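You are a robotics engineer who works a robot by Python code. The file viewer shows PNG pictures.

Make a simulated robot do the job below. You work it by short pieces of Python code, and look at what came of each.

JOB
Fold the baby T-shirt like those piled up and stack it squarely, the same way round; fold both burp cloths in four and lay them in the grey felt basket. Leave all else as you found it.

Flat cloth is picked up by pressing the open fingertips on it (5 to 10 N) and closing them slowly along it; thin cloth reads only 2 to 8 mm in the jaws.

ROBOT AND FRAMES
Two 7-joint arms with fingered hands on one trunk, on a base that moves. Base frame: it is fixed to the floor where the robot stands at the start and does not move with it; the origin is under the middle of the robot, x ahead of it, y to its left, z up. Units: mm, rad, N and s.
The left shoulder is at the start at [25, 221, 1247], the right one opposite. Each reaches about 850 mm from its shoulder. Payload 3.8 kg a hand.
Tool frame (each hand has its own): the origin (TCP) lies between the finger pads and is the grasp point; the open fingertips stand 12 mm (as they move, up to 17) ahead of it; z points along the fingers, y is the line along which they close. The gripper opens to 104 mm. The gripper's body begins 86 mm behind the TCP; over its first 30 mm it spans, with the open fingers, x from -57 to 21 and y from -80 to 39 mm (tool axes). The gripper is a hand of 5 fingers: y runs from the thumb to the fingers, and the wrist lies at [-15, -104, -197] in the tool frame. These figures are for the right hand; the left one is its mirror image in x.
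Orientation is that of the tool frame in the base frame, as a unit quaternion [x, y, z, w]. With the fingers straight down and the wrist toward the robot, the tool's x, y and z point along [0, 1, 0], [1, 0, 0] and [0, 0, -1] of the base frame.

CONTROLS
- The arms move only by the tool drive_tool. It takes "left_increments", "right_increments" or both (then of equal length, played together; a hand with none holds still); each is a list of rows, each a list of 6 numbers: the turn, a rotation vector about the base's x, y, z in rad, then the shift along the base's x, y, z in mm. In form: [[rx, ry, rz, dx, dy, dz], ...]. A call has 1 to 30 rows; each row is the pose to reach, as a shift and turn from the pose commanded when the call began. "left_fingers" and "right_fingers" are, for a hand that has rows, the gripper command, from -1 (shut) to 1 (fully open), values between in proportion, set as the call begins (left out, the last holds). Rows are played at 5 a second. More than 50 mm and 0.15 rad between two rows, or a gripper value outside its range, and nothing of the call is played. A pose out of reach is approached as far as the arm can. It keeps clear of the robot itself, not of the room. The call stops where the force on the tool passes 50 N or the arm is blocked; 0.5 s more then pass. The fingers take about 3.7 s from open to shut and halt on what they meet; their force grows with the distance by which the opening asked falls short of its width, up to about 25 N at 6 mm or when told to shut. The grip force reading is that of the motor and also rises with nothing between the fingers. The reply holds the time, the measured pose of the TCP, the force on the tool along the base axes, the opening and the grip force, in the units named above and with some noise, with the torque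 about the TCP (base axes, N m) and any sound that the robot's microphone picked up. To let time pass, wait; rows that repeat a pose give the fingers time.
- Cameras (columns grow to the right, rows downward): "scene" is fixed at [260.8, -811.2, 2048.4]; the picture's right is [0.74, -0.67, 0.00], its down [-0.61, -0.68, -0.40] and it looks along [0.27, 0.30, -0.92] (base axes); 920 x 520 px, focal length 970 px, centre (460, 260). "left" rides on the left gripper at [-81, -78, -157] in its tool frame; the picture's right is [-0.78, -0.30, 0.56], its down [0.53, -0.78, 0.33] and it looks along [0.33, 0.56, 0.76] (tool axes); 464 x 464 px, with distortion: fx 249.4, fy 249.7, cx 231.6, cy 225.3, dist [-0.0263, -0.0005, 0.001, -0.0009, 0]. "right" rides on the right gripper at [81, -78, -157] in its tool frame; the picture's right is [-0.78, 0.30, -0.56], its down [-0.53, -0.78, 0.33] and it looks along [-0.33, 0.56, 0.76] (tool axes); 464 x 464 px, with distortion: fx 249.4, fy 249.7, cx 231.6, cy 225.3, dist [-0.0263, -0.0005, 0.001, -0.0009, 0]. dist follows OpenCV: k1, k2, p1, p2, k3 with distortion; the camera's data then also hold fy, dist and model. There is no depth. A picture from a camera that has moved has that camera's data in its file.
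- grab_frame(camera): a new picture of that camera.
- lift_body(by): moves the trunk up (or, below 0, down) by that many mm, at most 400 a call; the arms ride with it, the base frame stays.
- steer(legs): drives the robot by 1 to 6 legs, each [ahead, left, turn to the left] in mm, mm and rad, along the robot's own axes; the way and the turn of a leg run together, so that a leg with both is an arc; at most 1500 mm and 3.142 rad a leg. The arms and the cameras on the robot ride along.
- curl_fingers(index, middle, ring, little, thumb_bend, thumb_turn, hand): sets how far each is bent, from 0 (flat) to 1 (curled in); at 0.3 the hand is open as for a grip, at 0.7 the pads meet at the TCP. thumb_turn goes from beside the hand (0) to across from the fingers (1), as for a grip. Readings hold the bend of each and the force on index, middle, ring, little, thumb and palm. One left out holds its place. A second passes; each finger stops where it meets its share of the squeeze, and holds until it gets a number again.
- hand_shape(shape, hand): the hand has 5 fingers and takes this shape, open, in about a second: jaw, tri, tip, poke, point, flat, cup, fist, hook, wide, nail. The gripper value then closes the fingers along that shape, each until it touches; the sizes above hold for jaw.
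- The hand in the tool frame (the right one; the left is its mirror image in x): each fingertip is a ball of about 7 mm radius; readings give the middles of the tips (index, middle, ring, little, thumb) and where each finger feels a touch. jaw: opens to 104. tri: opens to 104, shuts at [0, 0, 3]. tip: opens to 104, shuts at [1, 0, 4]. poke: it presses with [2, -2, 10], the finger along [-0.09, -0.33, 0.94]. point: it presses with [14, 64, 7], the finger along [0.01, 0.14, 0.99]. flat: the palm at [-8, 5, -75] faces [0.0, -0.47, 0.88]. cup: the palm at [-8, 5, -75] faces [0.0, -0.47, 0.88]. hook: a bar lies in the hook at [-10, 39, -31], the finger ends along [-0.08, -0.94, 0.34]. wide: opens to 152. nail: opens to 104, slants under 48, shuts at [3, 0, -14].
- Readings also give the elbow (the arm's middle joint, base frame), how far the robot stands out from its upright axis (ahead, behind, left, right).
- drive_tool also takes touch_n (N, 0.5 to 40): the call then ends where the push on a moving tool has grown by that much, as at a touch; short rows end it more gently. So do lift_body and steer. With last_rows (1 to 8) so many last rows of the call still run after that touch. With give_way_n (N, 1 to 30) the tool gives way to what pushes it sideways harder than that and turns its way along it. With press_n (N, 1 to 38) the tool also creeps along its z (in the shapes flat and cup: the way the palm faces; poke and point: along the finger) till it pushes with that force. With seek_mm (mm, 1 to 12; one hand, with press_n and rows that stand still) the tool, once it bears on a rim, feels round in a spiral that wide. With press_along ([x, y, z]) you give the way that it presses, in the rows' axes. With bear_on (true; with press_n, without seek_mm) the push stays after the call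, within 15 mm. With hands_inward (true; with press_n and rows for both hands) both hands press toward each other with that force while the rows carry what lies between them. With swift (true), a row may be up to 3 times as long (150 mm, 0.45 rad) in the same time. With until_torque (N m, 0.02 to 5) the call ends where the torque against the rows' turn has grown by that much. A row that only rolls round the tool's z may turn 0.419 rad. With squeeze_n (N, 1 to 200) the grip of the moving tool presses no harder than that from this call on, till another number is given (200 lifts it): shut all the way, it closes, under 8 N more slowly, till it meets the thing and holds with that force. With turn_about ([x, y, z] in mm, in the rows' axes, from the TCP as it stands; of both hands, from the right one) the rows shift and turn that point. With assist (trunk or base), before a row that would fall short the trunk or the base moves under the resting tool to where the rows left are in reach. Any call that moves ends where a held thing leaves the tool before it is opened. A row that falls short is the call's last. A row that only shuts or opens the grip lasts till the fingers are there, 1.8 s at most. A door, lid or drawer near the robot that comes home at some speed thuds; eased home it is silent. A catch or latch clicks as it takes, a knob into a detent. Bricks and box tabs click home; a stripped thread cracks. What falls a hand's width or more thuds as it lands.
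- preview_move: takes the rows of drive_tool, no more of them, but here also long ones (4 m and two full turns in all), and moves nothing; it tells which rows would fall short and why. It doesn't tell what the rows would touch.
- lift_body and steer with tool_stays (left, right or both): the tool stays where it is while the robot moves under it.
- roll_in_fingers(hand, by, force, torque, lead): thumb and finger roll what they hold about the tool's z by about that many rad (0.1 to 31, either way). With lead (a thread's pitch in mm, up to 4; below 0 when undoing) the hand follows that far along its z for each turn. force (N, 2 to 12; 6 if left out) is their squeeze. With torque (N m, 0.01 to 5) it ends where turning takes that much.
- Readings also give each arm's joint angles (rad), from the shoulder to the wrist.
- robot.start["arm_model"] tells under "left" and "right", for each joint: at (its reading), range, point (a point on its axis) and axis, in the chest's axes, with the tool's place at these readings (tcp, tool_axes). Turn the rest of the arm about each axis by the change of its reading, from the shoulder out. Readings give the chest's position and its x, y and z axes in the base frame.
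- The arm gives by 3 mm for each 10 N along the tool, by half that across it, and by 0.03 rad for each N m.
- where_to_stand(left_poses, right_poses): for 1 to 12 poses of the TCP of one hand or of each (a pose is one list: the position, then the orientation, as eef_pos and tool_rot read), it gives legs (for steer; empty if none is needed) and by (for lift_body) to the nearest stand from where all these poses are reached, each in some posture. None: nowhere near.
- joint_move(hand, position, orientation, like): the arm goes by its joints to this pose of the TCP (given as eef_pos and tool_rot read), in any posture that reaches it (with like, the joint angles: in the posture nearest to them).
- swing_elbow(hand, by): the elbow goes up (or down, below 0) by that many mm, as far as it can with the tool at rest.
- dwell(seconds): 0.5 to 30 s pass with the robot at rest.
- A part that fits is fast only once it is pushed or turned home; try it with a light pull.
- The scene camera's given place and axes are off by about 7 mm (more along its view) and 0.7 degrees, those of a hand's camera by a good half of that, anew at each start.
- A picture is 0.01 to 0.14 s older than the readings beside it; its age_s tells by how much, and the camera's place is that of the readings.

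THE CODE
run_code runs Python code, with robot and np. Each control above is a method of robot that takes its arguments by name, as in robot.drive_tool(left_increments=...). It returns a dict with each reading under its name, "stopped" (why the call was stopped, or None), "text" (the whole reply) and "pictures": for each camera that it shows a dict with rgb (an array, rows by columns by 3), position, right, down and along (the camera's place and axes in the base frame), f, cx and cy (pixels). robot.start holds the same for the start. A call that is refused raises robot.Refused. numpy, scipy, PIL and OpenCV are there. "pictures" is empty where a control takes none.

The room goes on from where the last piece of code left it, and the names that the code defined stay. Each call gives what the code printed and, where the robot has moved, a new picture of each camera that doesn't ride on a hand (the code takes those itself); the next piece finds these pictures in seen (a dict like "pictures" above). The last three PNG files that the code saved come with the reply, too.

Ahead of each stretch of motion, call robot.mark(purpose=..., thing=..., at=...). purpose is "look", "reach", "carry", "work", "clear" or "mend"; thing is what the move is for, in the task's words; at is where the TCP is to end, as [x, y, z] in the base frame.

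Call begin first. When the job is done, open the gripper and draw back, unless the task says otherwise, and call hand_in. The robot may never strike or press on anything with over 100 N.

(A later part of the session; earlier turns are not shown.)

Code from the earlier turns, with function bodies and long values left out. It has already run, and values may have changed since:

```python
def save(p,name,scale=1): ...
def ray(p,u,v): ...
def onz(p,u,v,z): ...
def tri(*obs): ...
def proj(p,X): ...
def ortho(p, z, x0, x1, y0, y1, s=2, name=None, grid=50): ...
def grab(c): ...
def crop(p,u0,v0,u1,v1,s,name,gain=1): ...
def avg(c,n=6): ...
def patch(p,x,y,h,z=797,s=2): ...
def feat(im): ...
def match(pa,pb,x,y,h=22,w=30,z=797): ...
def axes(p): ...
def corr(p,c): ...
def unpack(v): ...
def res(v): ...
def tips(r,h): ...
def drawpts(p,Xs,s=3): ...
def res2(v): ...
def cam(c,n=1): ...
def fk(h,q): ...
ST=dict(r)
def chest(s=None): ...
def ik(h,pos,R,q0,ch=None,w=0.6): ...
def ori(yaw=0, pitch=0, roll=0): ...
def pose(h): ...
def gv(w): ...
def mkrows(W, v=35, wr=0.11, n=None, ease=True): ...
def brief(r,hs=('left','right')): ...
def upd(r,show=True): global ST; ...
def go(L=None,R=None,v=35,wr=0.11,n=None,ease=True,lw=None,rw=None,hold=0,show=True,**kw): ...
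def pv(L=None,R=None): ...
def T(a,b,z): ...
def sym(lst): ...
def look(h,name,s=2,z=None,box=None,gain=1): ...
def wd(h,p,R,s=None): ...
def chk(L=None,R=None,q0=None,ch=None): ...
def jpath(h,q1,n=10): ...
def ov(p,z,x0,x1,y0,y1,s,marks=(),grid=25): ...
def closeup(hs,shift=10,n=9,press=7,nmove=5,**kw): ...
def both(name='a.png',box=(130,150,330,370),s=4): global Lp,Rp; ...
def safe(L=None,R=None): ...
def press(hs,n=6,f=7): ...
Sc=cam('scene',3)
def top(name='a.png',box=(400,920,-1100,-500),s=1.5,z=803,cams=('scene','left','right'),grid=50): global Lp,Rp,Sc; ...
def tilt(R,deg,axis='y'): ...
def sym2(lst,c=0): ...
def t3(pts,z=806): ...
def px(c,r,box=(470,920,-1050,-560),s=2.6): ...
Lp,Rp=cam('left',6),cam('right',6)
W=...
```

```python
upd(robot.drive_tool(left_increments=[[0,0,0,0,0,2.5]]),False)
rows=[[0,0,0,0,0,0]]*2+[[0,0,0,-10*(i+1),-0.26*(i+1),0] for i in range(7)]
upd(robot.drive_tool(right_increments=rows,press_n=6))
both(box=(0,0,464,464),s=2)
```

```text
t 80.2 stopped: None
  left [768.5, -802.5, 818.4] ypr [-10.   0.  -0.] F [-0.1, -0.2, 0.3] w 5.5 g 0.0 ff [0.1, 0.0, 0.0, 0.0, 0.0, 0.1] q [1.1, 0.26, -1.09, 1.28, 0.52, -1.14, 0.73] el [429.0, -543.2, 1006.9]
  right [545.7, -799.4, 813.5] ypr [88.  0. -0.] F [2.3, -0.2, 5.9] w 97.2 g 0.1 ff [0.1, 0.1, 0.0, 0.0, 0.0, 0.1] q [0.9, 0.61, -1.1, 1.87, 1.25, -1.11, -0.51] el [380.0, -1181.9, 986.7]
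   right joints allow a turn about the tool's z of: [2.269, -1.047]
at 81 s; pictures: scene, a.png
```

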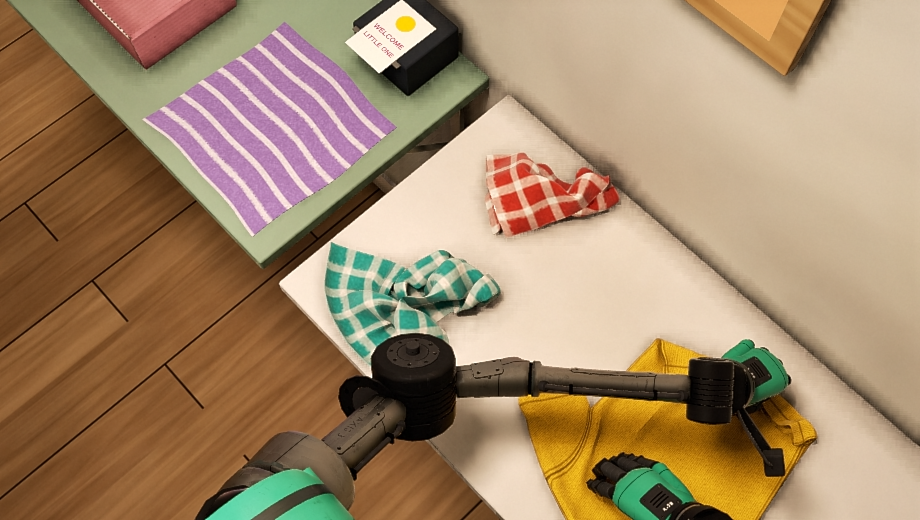

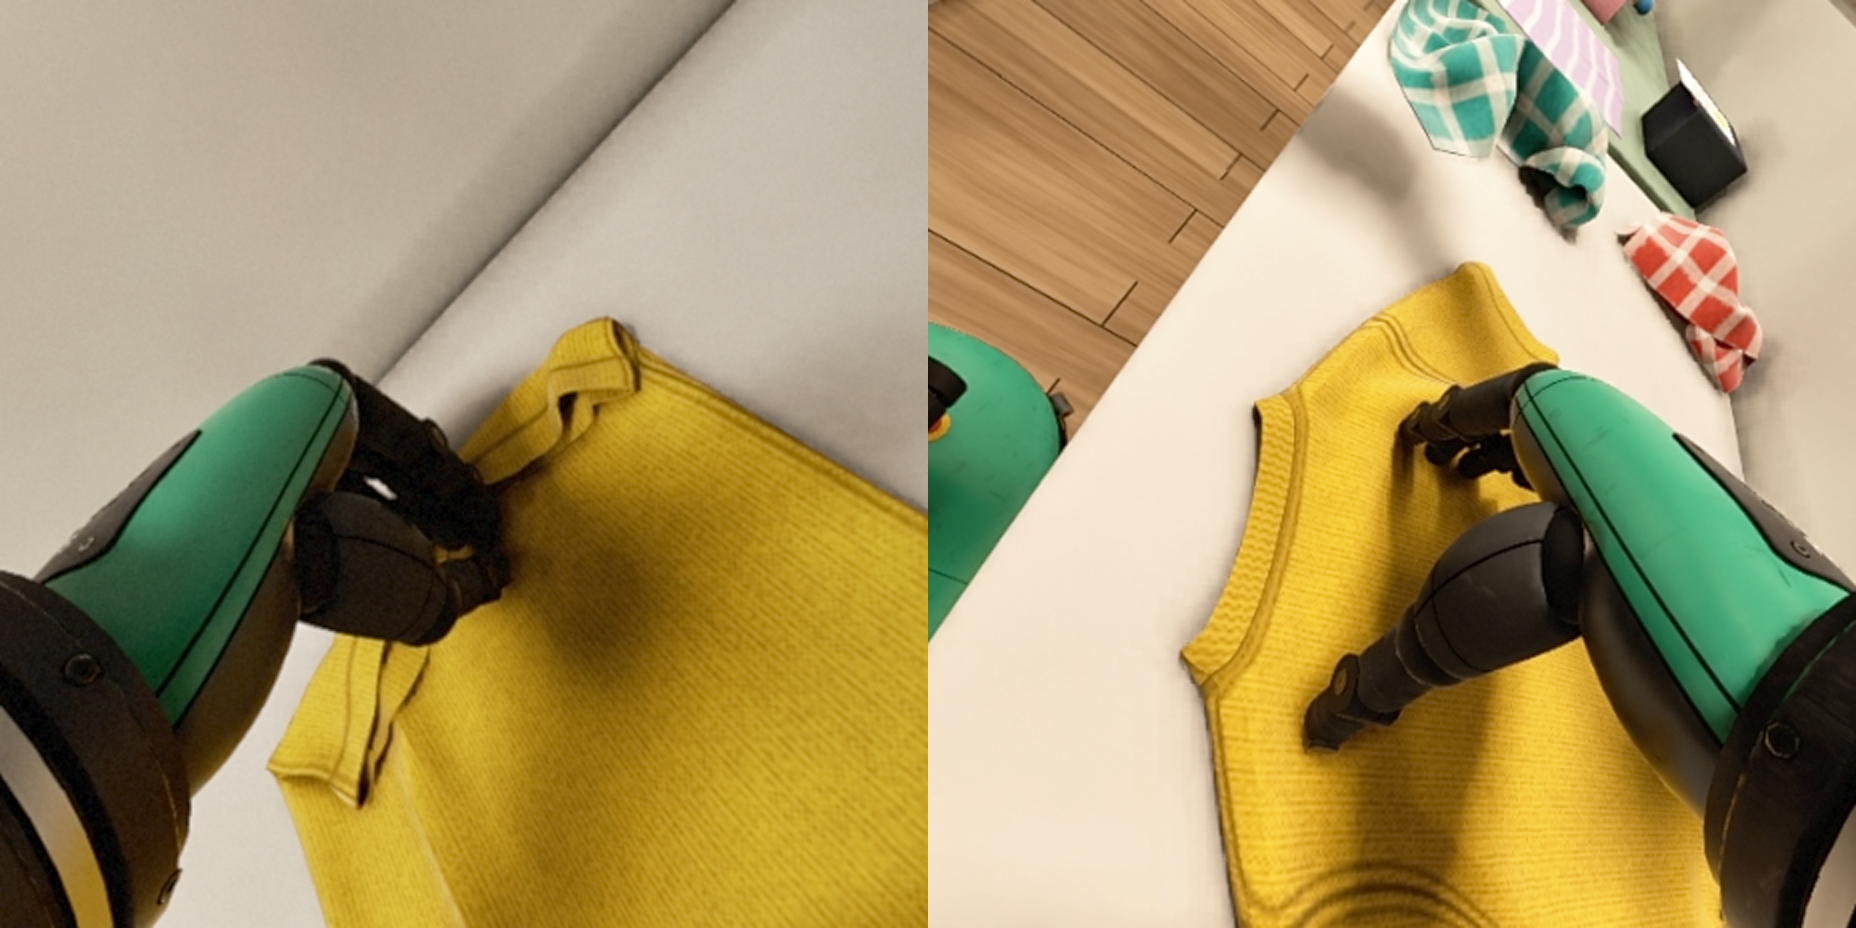

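```python
rows=[[0,0,0,-9*(i+1),-0.26*(i+1),0] for i in range(5)]
upd(robot.drive_tool(right_increments=rows,press_n=6))
both(box=(0,0,464,464),s=2)
top('b.png',box=(400,920,-1000,-560),s=1.4,z=806)
```

```text
t 84.5 stopped: None
  left [768.5, -802.4, 818.4] ypr [-10.   0.  -0.] F [-0.1, -0.2, 0.4] w 5.5 g 0.0 ff [0.0, 0.1, 0.0, 0.0, 0.0, 0.0] q [1.1, 0.26, -1.09, 1.28, 0.52, -1.14, 0.73] el [429.0, -543.2, 1006.9]
  right [500.2, -800.5, 813.4] ypr [88.  0.  0.] F [2.0, 0.3, 5.9] w 98.0 g 0.0 ff [0.1, 0.0, 0.0, 0.0, 0.0, 0.0] q [0.84, 0.68, -1.12, 2.04, 1.18, -1.1, -0.4] el [361.9, -1199.1, 983.0]
   right joints allow a turn about the tool's z of: [1.92, -1.222]
at 88 s; pictures: scene, a.png, b.png
```

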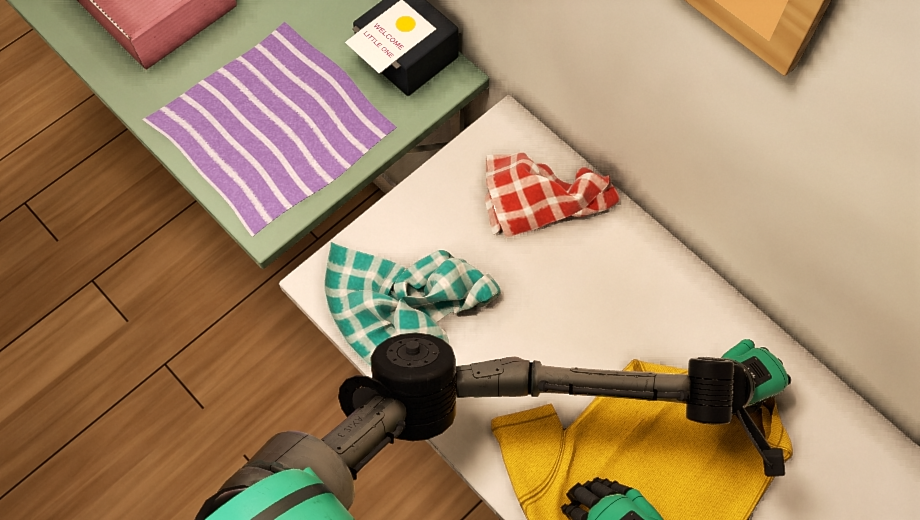

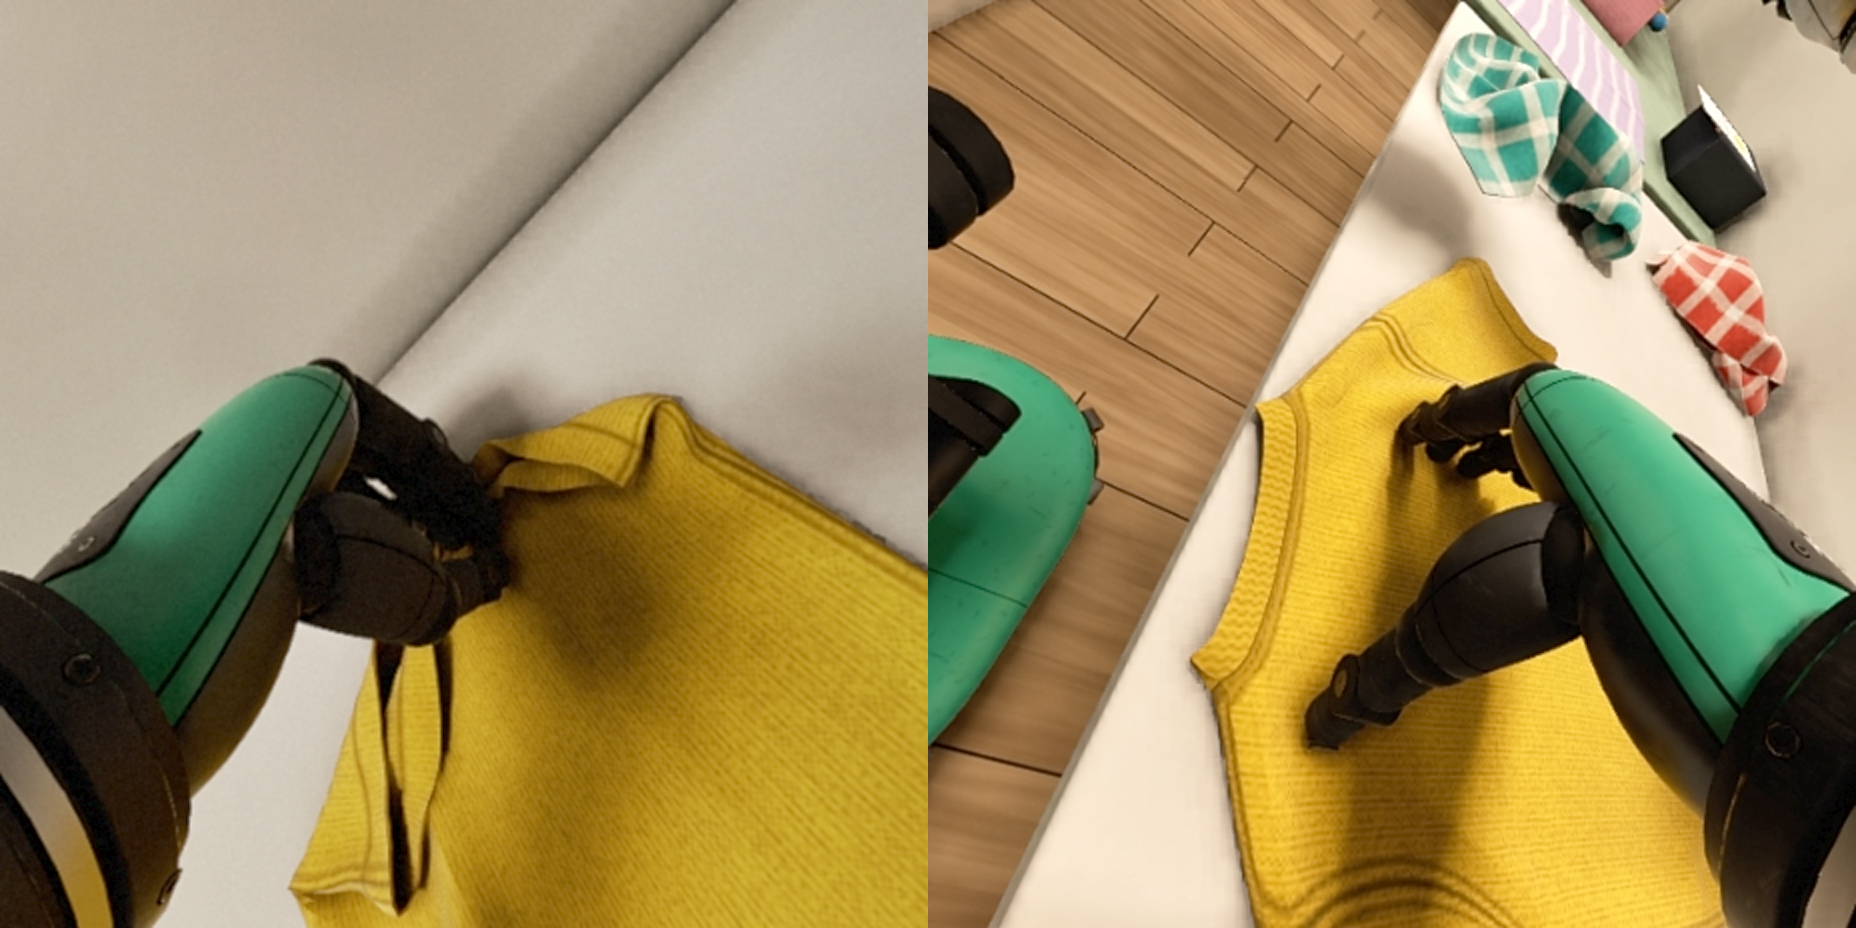

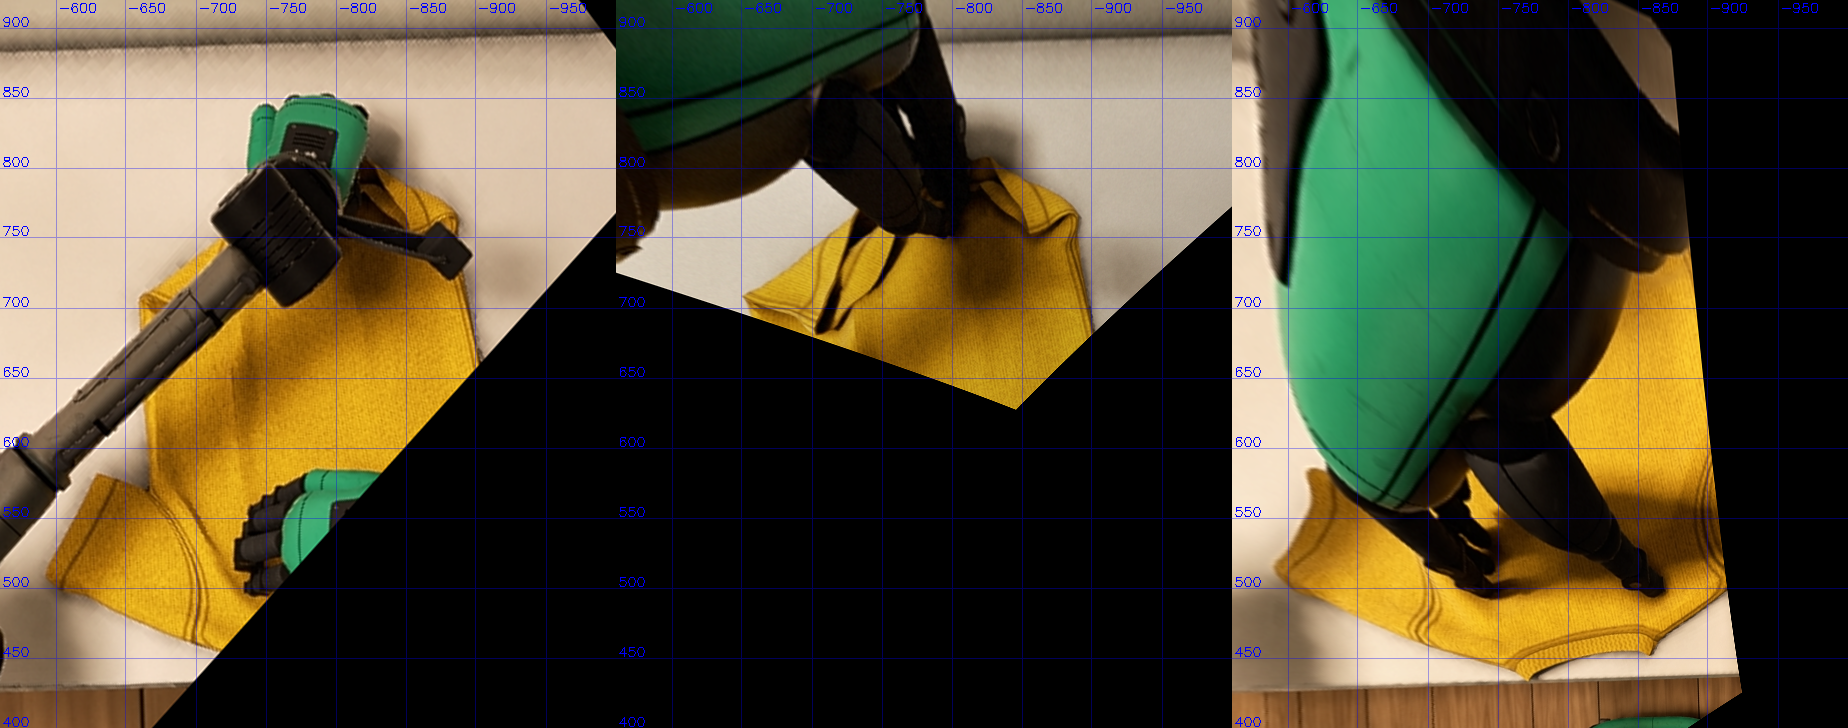

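```python
robot.mark(purpose="mend",thing="baby T-shirt (right hem corner)",at=[812,-905,818])
Wl=[([764,-830,818.4],ori(-20)),([776,-868,818.4],ori(-30)),([812,-905,818.4],ori(-32))]
assert safe(L=Wl)
go(L=Wl,v=10)
both(box=(0,0,464,464),s=2)
```

```text
t 91.4 stopped: None
  left [809.7, -904.0, 817.7] ypr [-32.  -0.  -0.] F [-7.1, 3.8, 1.3] w 6.0 g 0.1 ff [0.1, 0.0, 0.0, 0.1, 0.0, 0.0] q [1.34, -0.16, -1.2, 0.53, 0.97, -0.83, 0.1] el [454.0, -665.1, 1066.1]
  right [502.2, -801.9, 814.0] ypr [87.  0. -0.] F [5.5, -3.6, 7.7] w 97.2 g 0.0 ff [0.0, 0.0, 0.0, 0.1, 0.1, 0.1] q [0.84, 0.69, -1.12, 2.04, 1.17, -1.1, -0.39] el [362.2, -1200.2, 983.1]
   left joints allow a turn about the tool's z of: [0.175, -0.698]
at 92 s; pictures: scene, a.png
```

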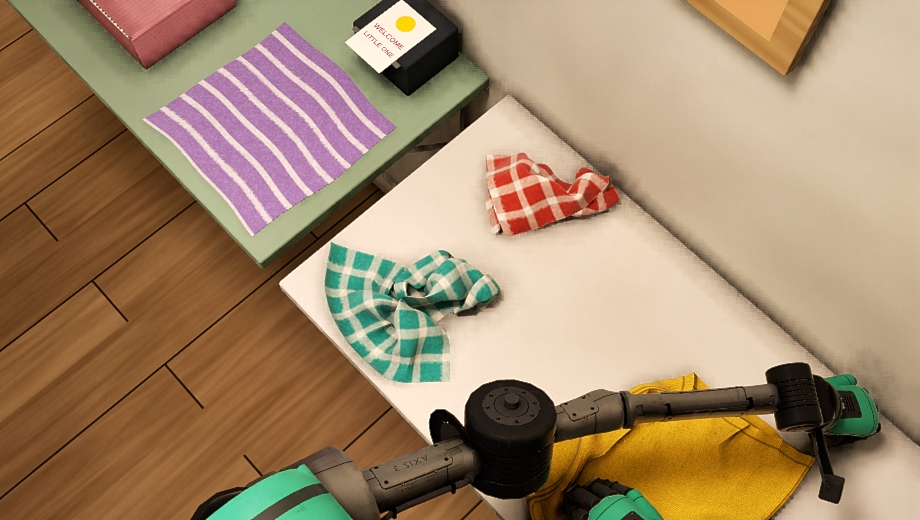

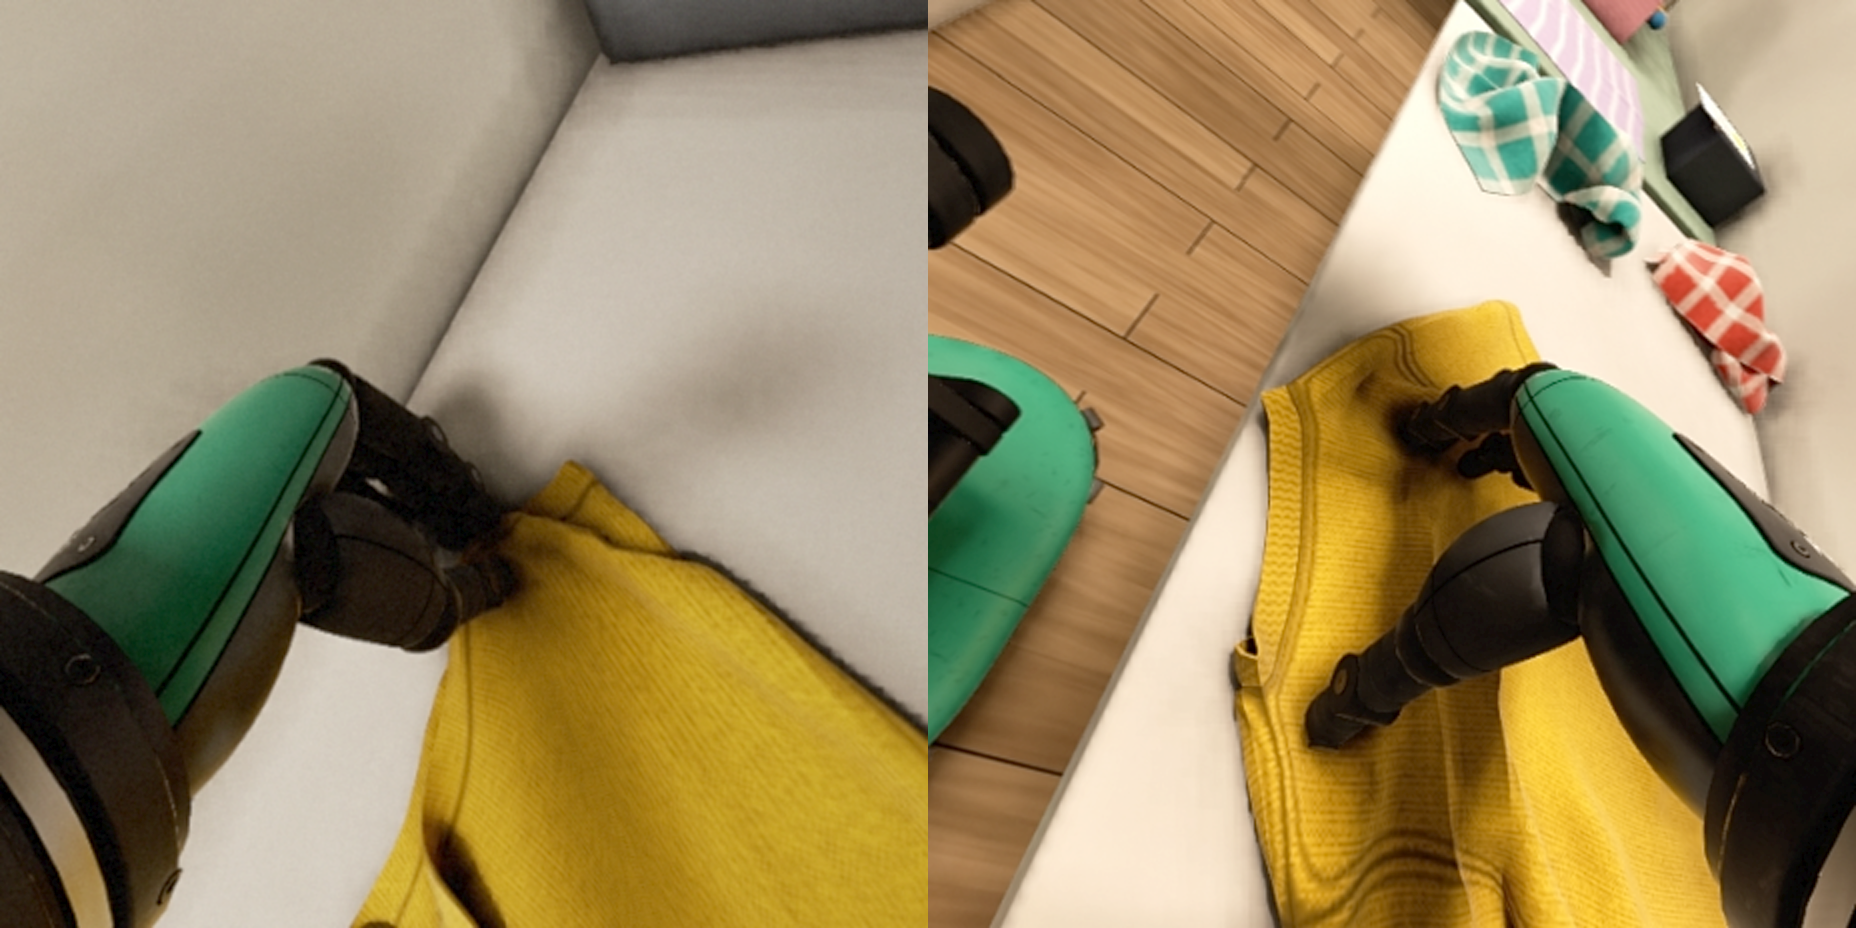

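```python
robot.mark(purpose="mend",thing="baby T-shirt (snagged hem)",at=[792,-870,822])
print(ST['left_fingertips'])
go(L=[([795,-880,820],None)],v=10)
both(box=(0,0,464,464),s=2)
top('b.png',box=(400,920,-1050,-560),s=1.3,z=806)
```

```text
[[-5.6, 10.2, 4.0], [10.8, 10.8, 3.3], [27.1, 11.6, -0.6], [42.0, 13.3, -11.8], [-0.6, -15.8, 4.1]]
t 94.0 stopped: None
  left [796.9, -880.8, 820.2] ypr [-32.  -0.  -0.] F [0.4, -0.3, 0.1] w 6.2 g 0.1 ff [0.0, 0.1, 0.0, 0.1, 0.0, 0.1] q [1.33, 0.03, -1.32, 0.82, 0.99, -0.86, 0.25] el [458.9, -611.0, 1058.0]
  right [498.7, -799.7, 813.4] ypr [88.  1.  0.] F [-0.8, 1.3, 6.6] w 97.8 g 0.0 ff [0.0, 0.0, 0.1, 0.1, 0.0, 0.1] q [0.84, 0.68, -1.12, 2.04, 1.18, -1.1, -0.41] el [361.9, -1199.1, 981.8]
   left joints allow a turn about the tool's z of: [0.349, -1.047]
at 97 s; pictures: scene, a.png, b.png
```

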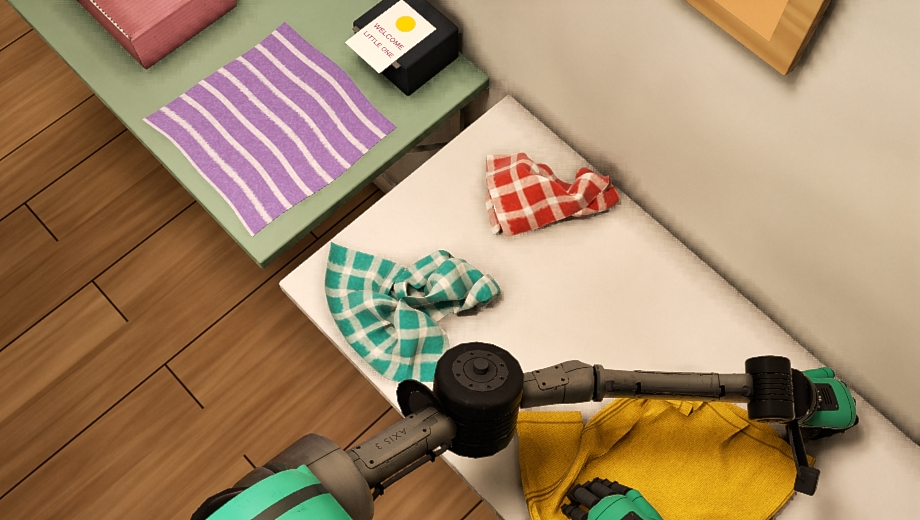

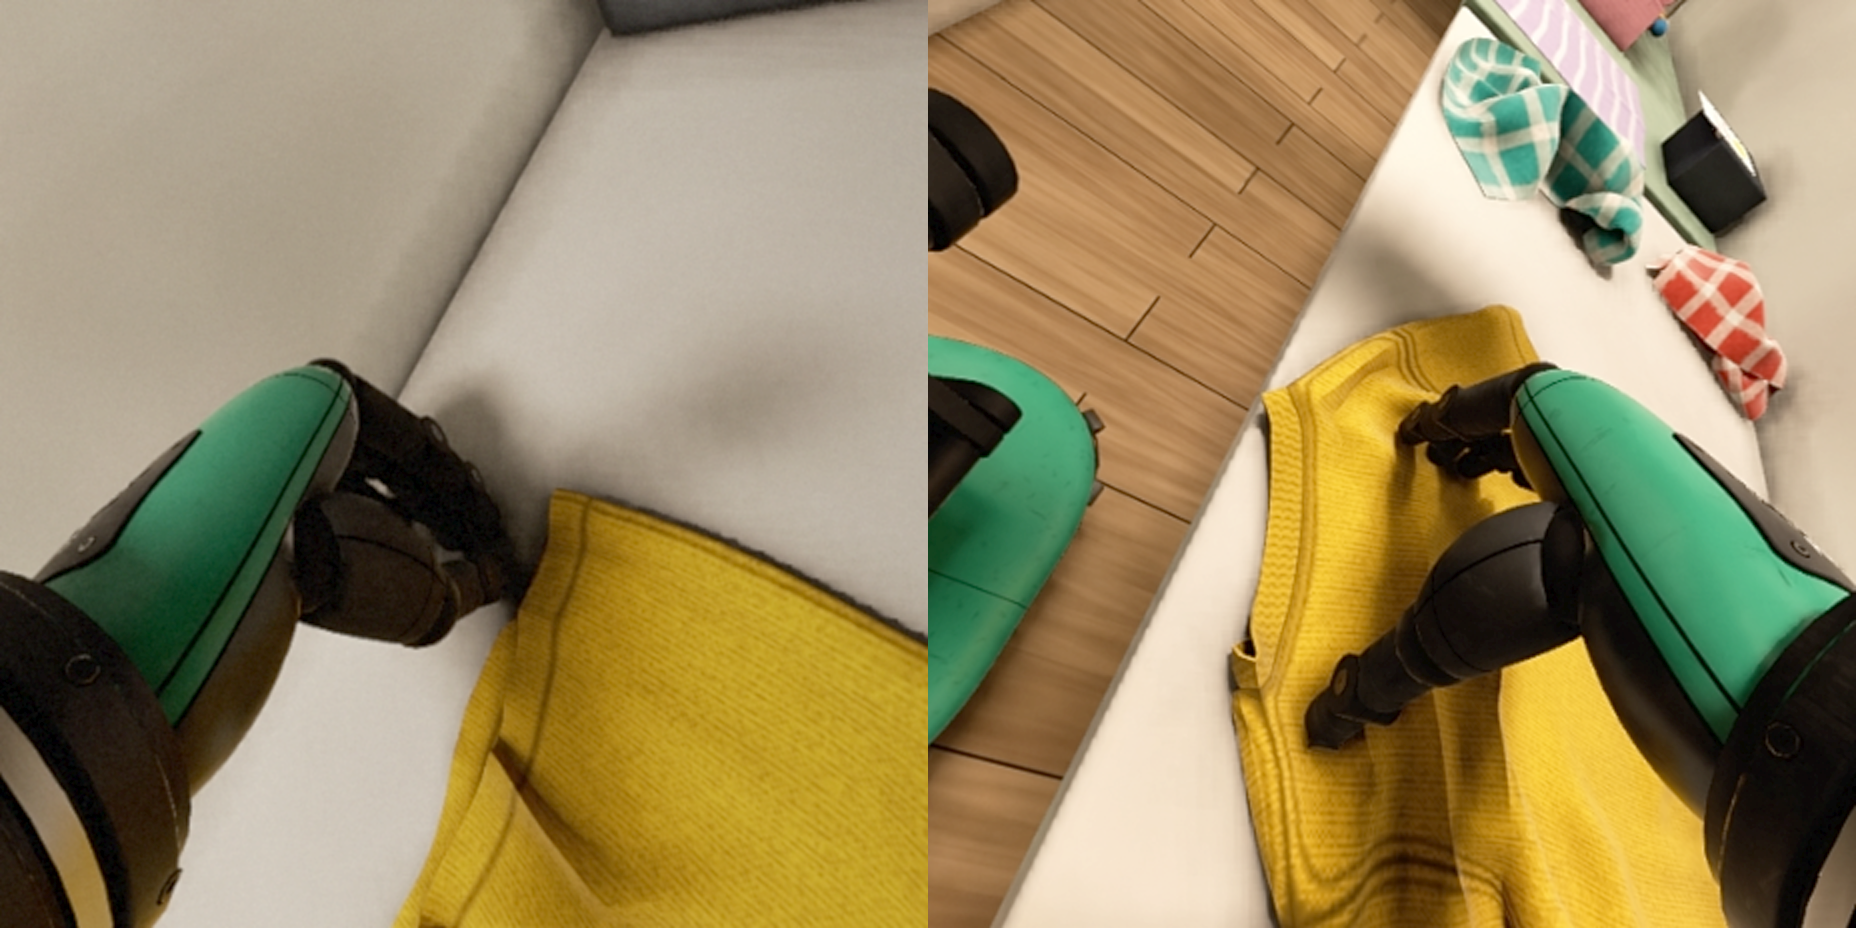

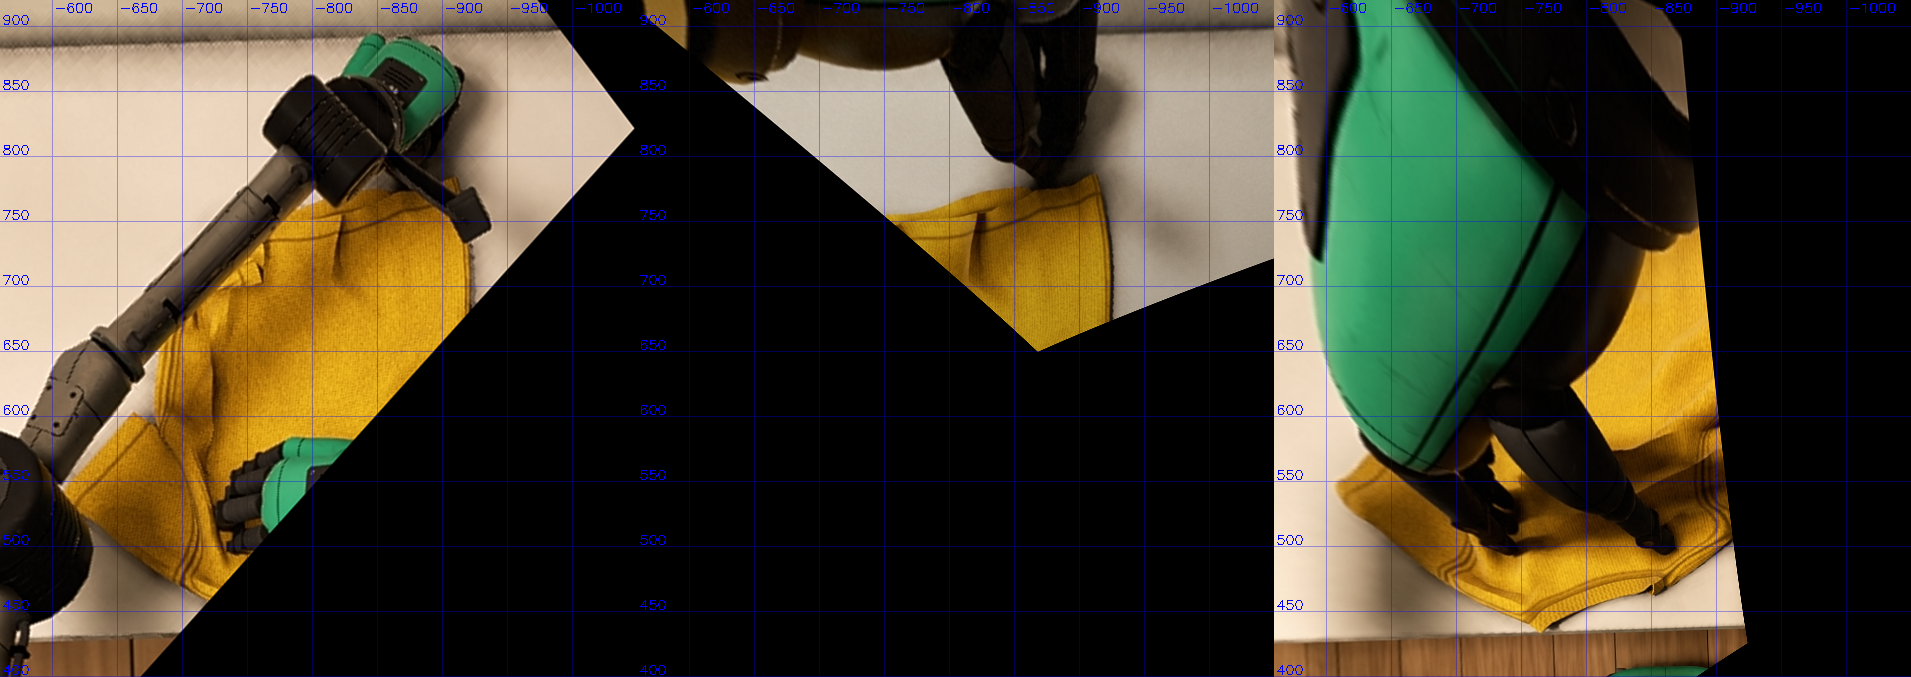

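```python
robot.mark(purpose="mend",thing="baby T-shirt (left hem corner)",at=[720,-700,830])
Wl=[([800,-865,860],ori(-32)),([770,-760,900],ori(-35)),([745,-660,900],ori(-45))]
assert safe(L=Wl)
go(L=Wl,v=28,lw=36)
both(box=(0,0,464,464),s=2)
top('b.png',box=(400,850,-1000,-550),s=2,z=806,cams=('scene','left'))
```

```text
t 100.5 stopped: None
  left [745.1, -660.4, 900.0] ypr [-45.   0.  -0.] F [0.2, -0.2, 0.0] w 35.1 g 0.0 ff [0.1, 0.1, 0.0, 0.0, 0.1, 0.0] q [1.27, 0.75, -1.12, 1.46, 1.38, -1.04, -0.22] el [397.0, -413.1, 1072.1]
  right [499.1, -800.5, 813.5] ypr [88.  0.  0.] F [0.9, -0.2, 6.9] w 98.0 g 0.2 ff [0.0, 0.0, 0.0, 0.0, 0.0, 0.0] q [0.84, 0.69, -1.12, 2.04, 1.18, -1.1, -0.4] el [362.0, -1199.9, 982.9]
   left joints allow a turn about the tool's z of: [1.222, -2.793]
at 104 s; pictures: scene, a.png, b.png
```

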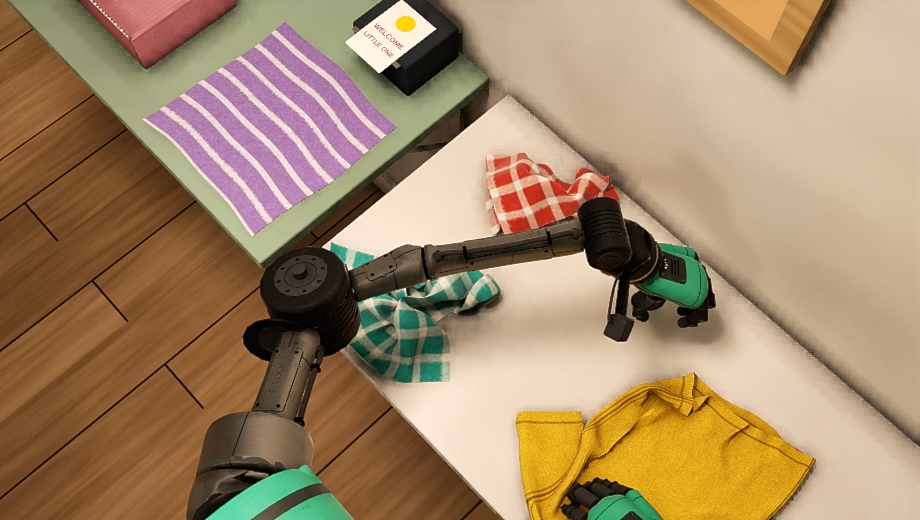

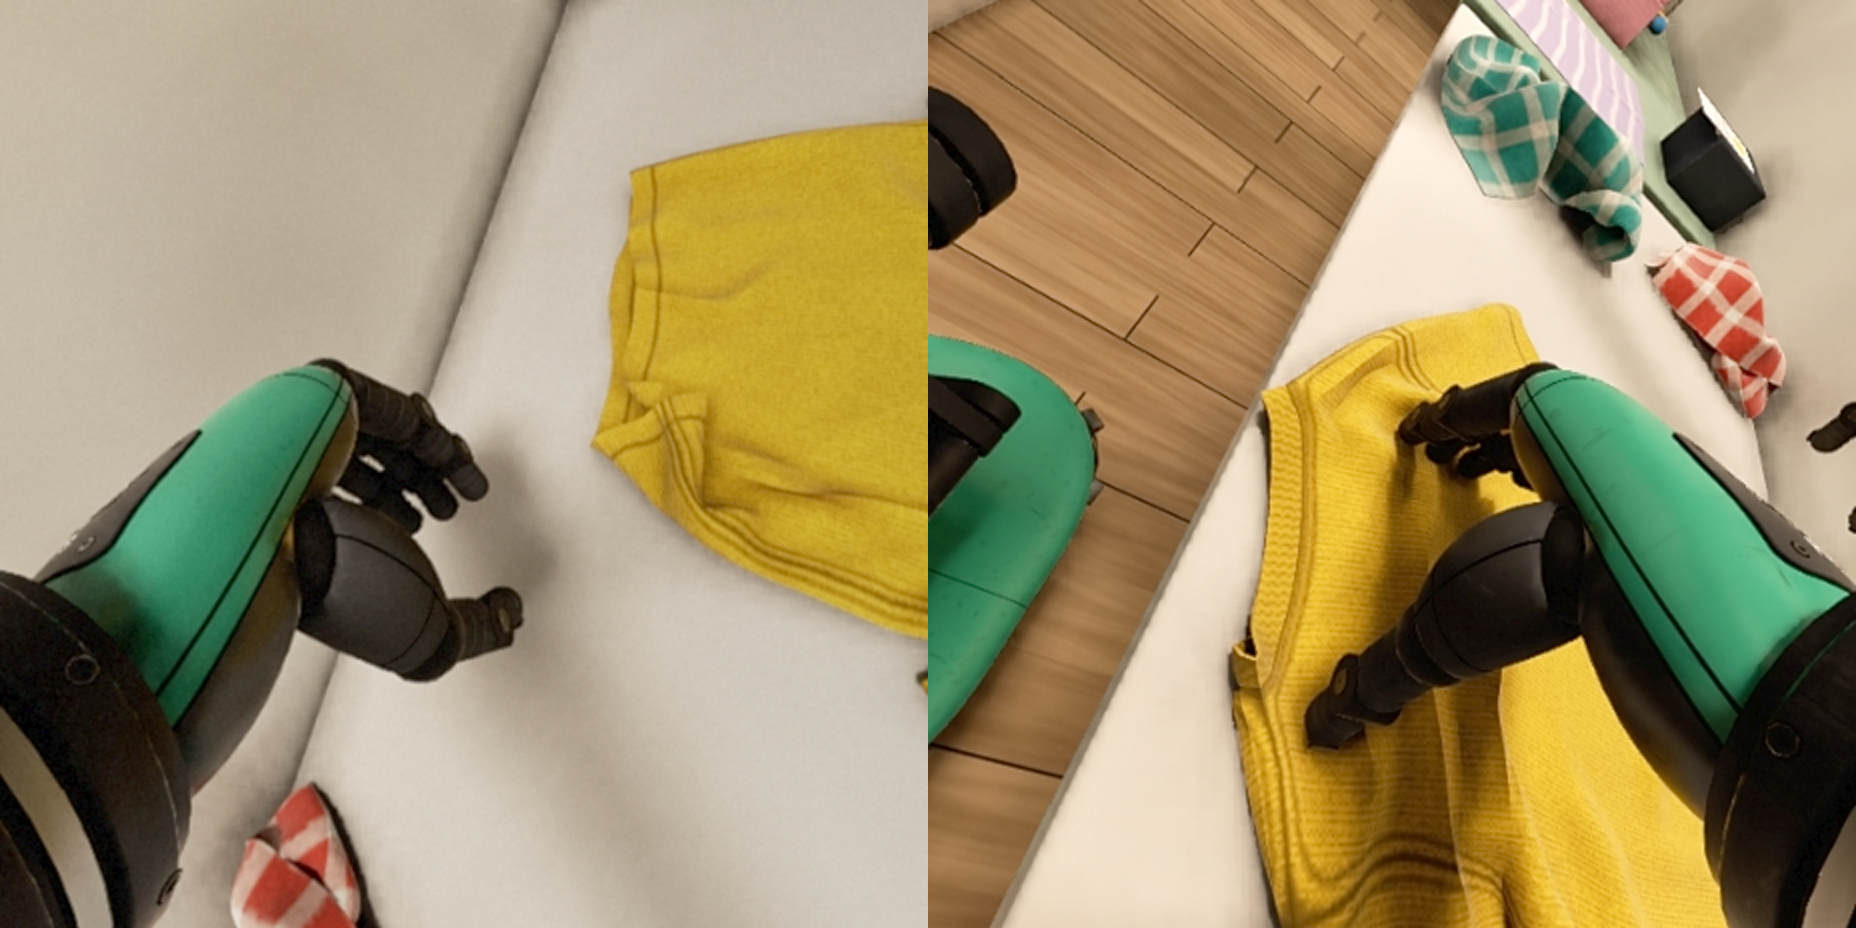

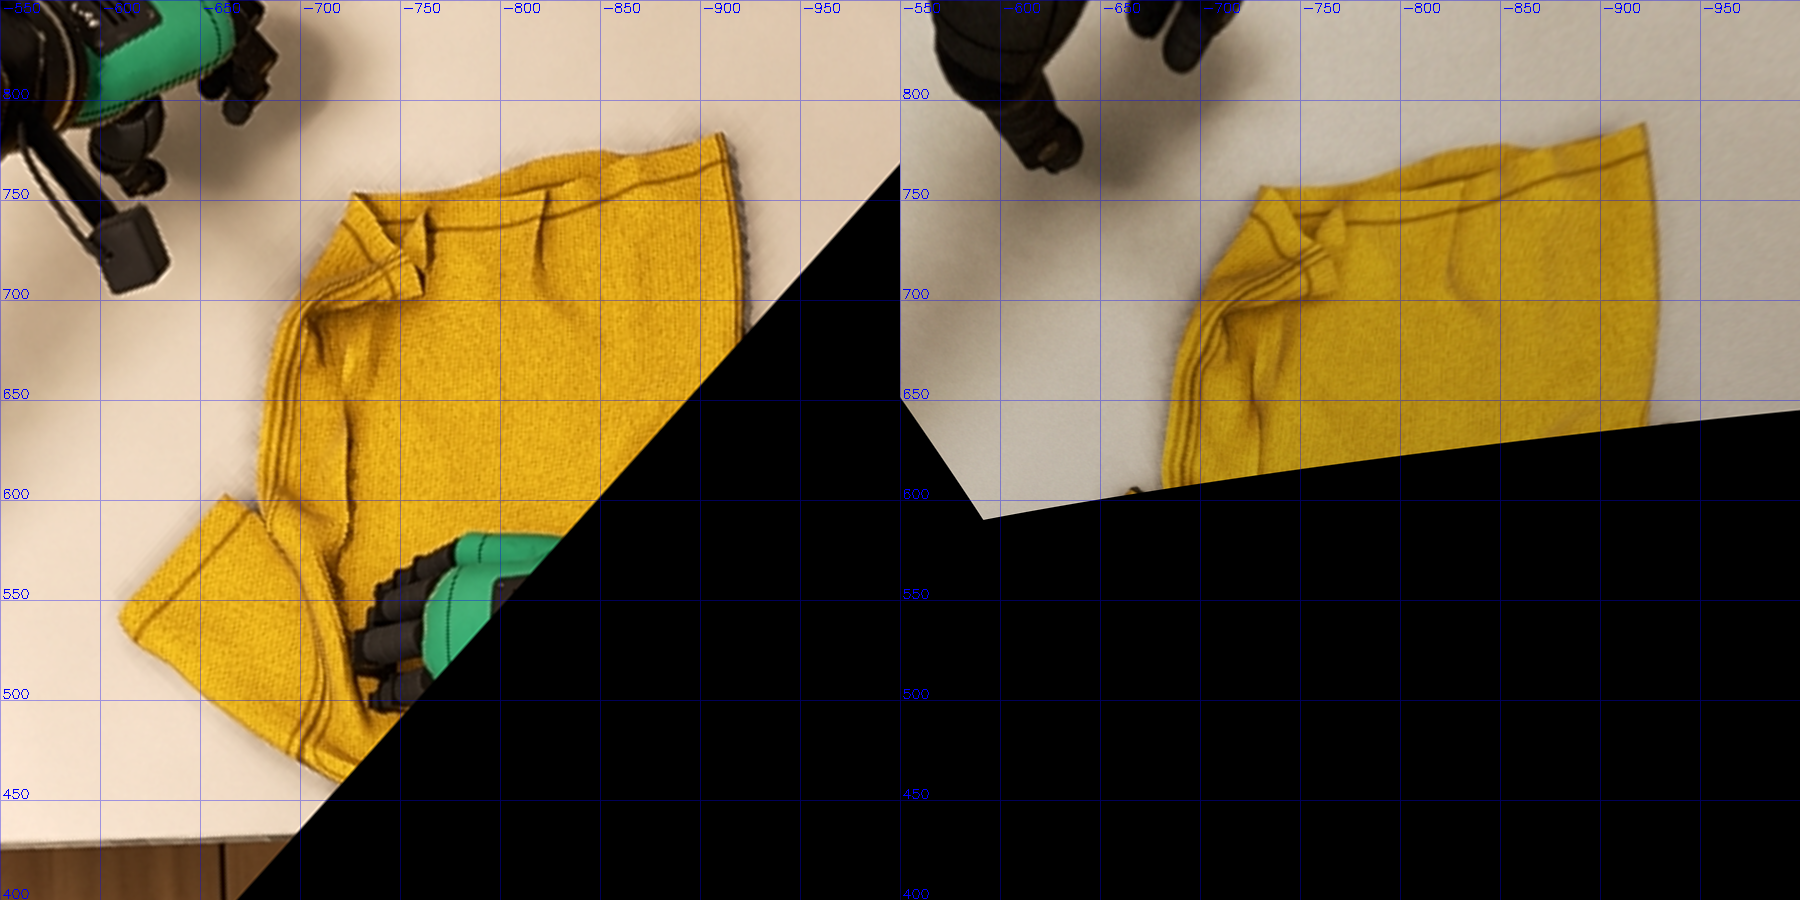

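```python
robot.mark(purpose="mend",thing="baby T-shirt (hold right side)",at=[740,-895,815])
Wr=[([503,-805,850],ori(86)),([560,-900,910],ori(60)),([600,-960,930],ori(45))]
assert safe(R=Wr)
go(R=Wr,v=28,rw=40)
both(box=(0,0,464,464),s=2)
top('b.png',box=(390,850,-1050,-550),s=1.9,z=806,cams=('scene','right'))
```

```text
t 106.9 stopped: None
  left [745.3, -660.2, 899.6] ypr [-45.  -0.  -0.] F [0.3, -0.1, -0.3] w 35.1 g 0.0 ff [0.1, 0.0, 0.0, 0.0, 0.0, 0.0] q [1.27, 0.75, -1.12, 1.46, 1.37, -1.04, -0.22] el [397.0, -413.1, 1072.1]
  right [600.4, -961.2, 926.7] ypr [45. -1.  1.] F [0.3, 0.5, 0.3] w 39.3 g 0.1 ff [0.1, 0.1, 0.0, 0.0, 0.0, 0.1] q [0.89, 1.06, -0.77, 2.14, 1.22, -1.18, 0.14] el [320.1, -1281.1, 1057.1]
   right joints allow a turn about the tool's z of: [2.618, -3.142]
at 107 s; pictures: scene, a.png, b.png
```

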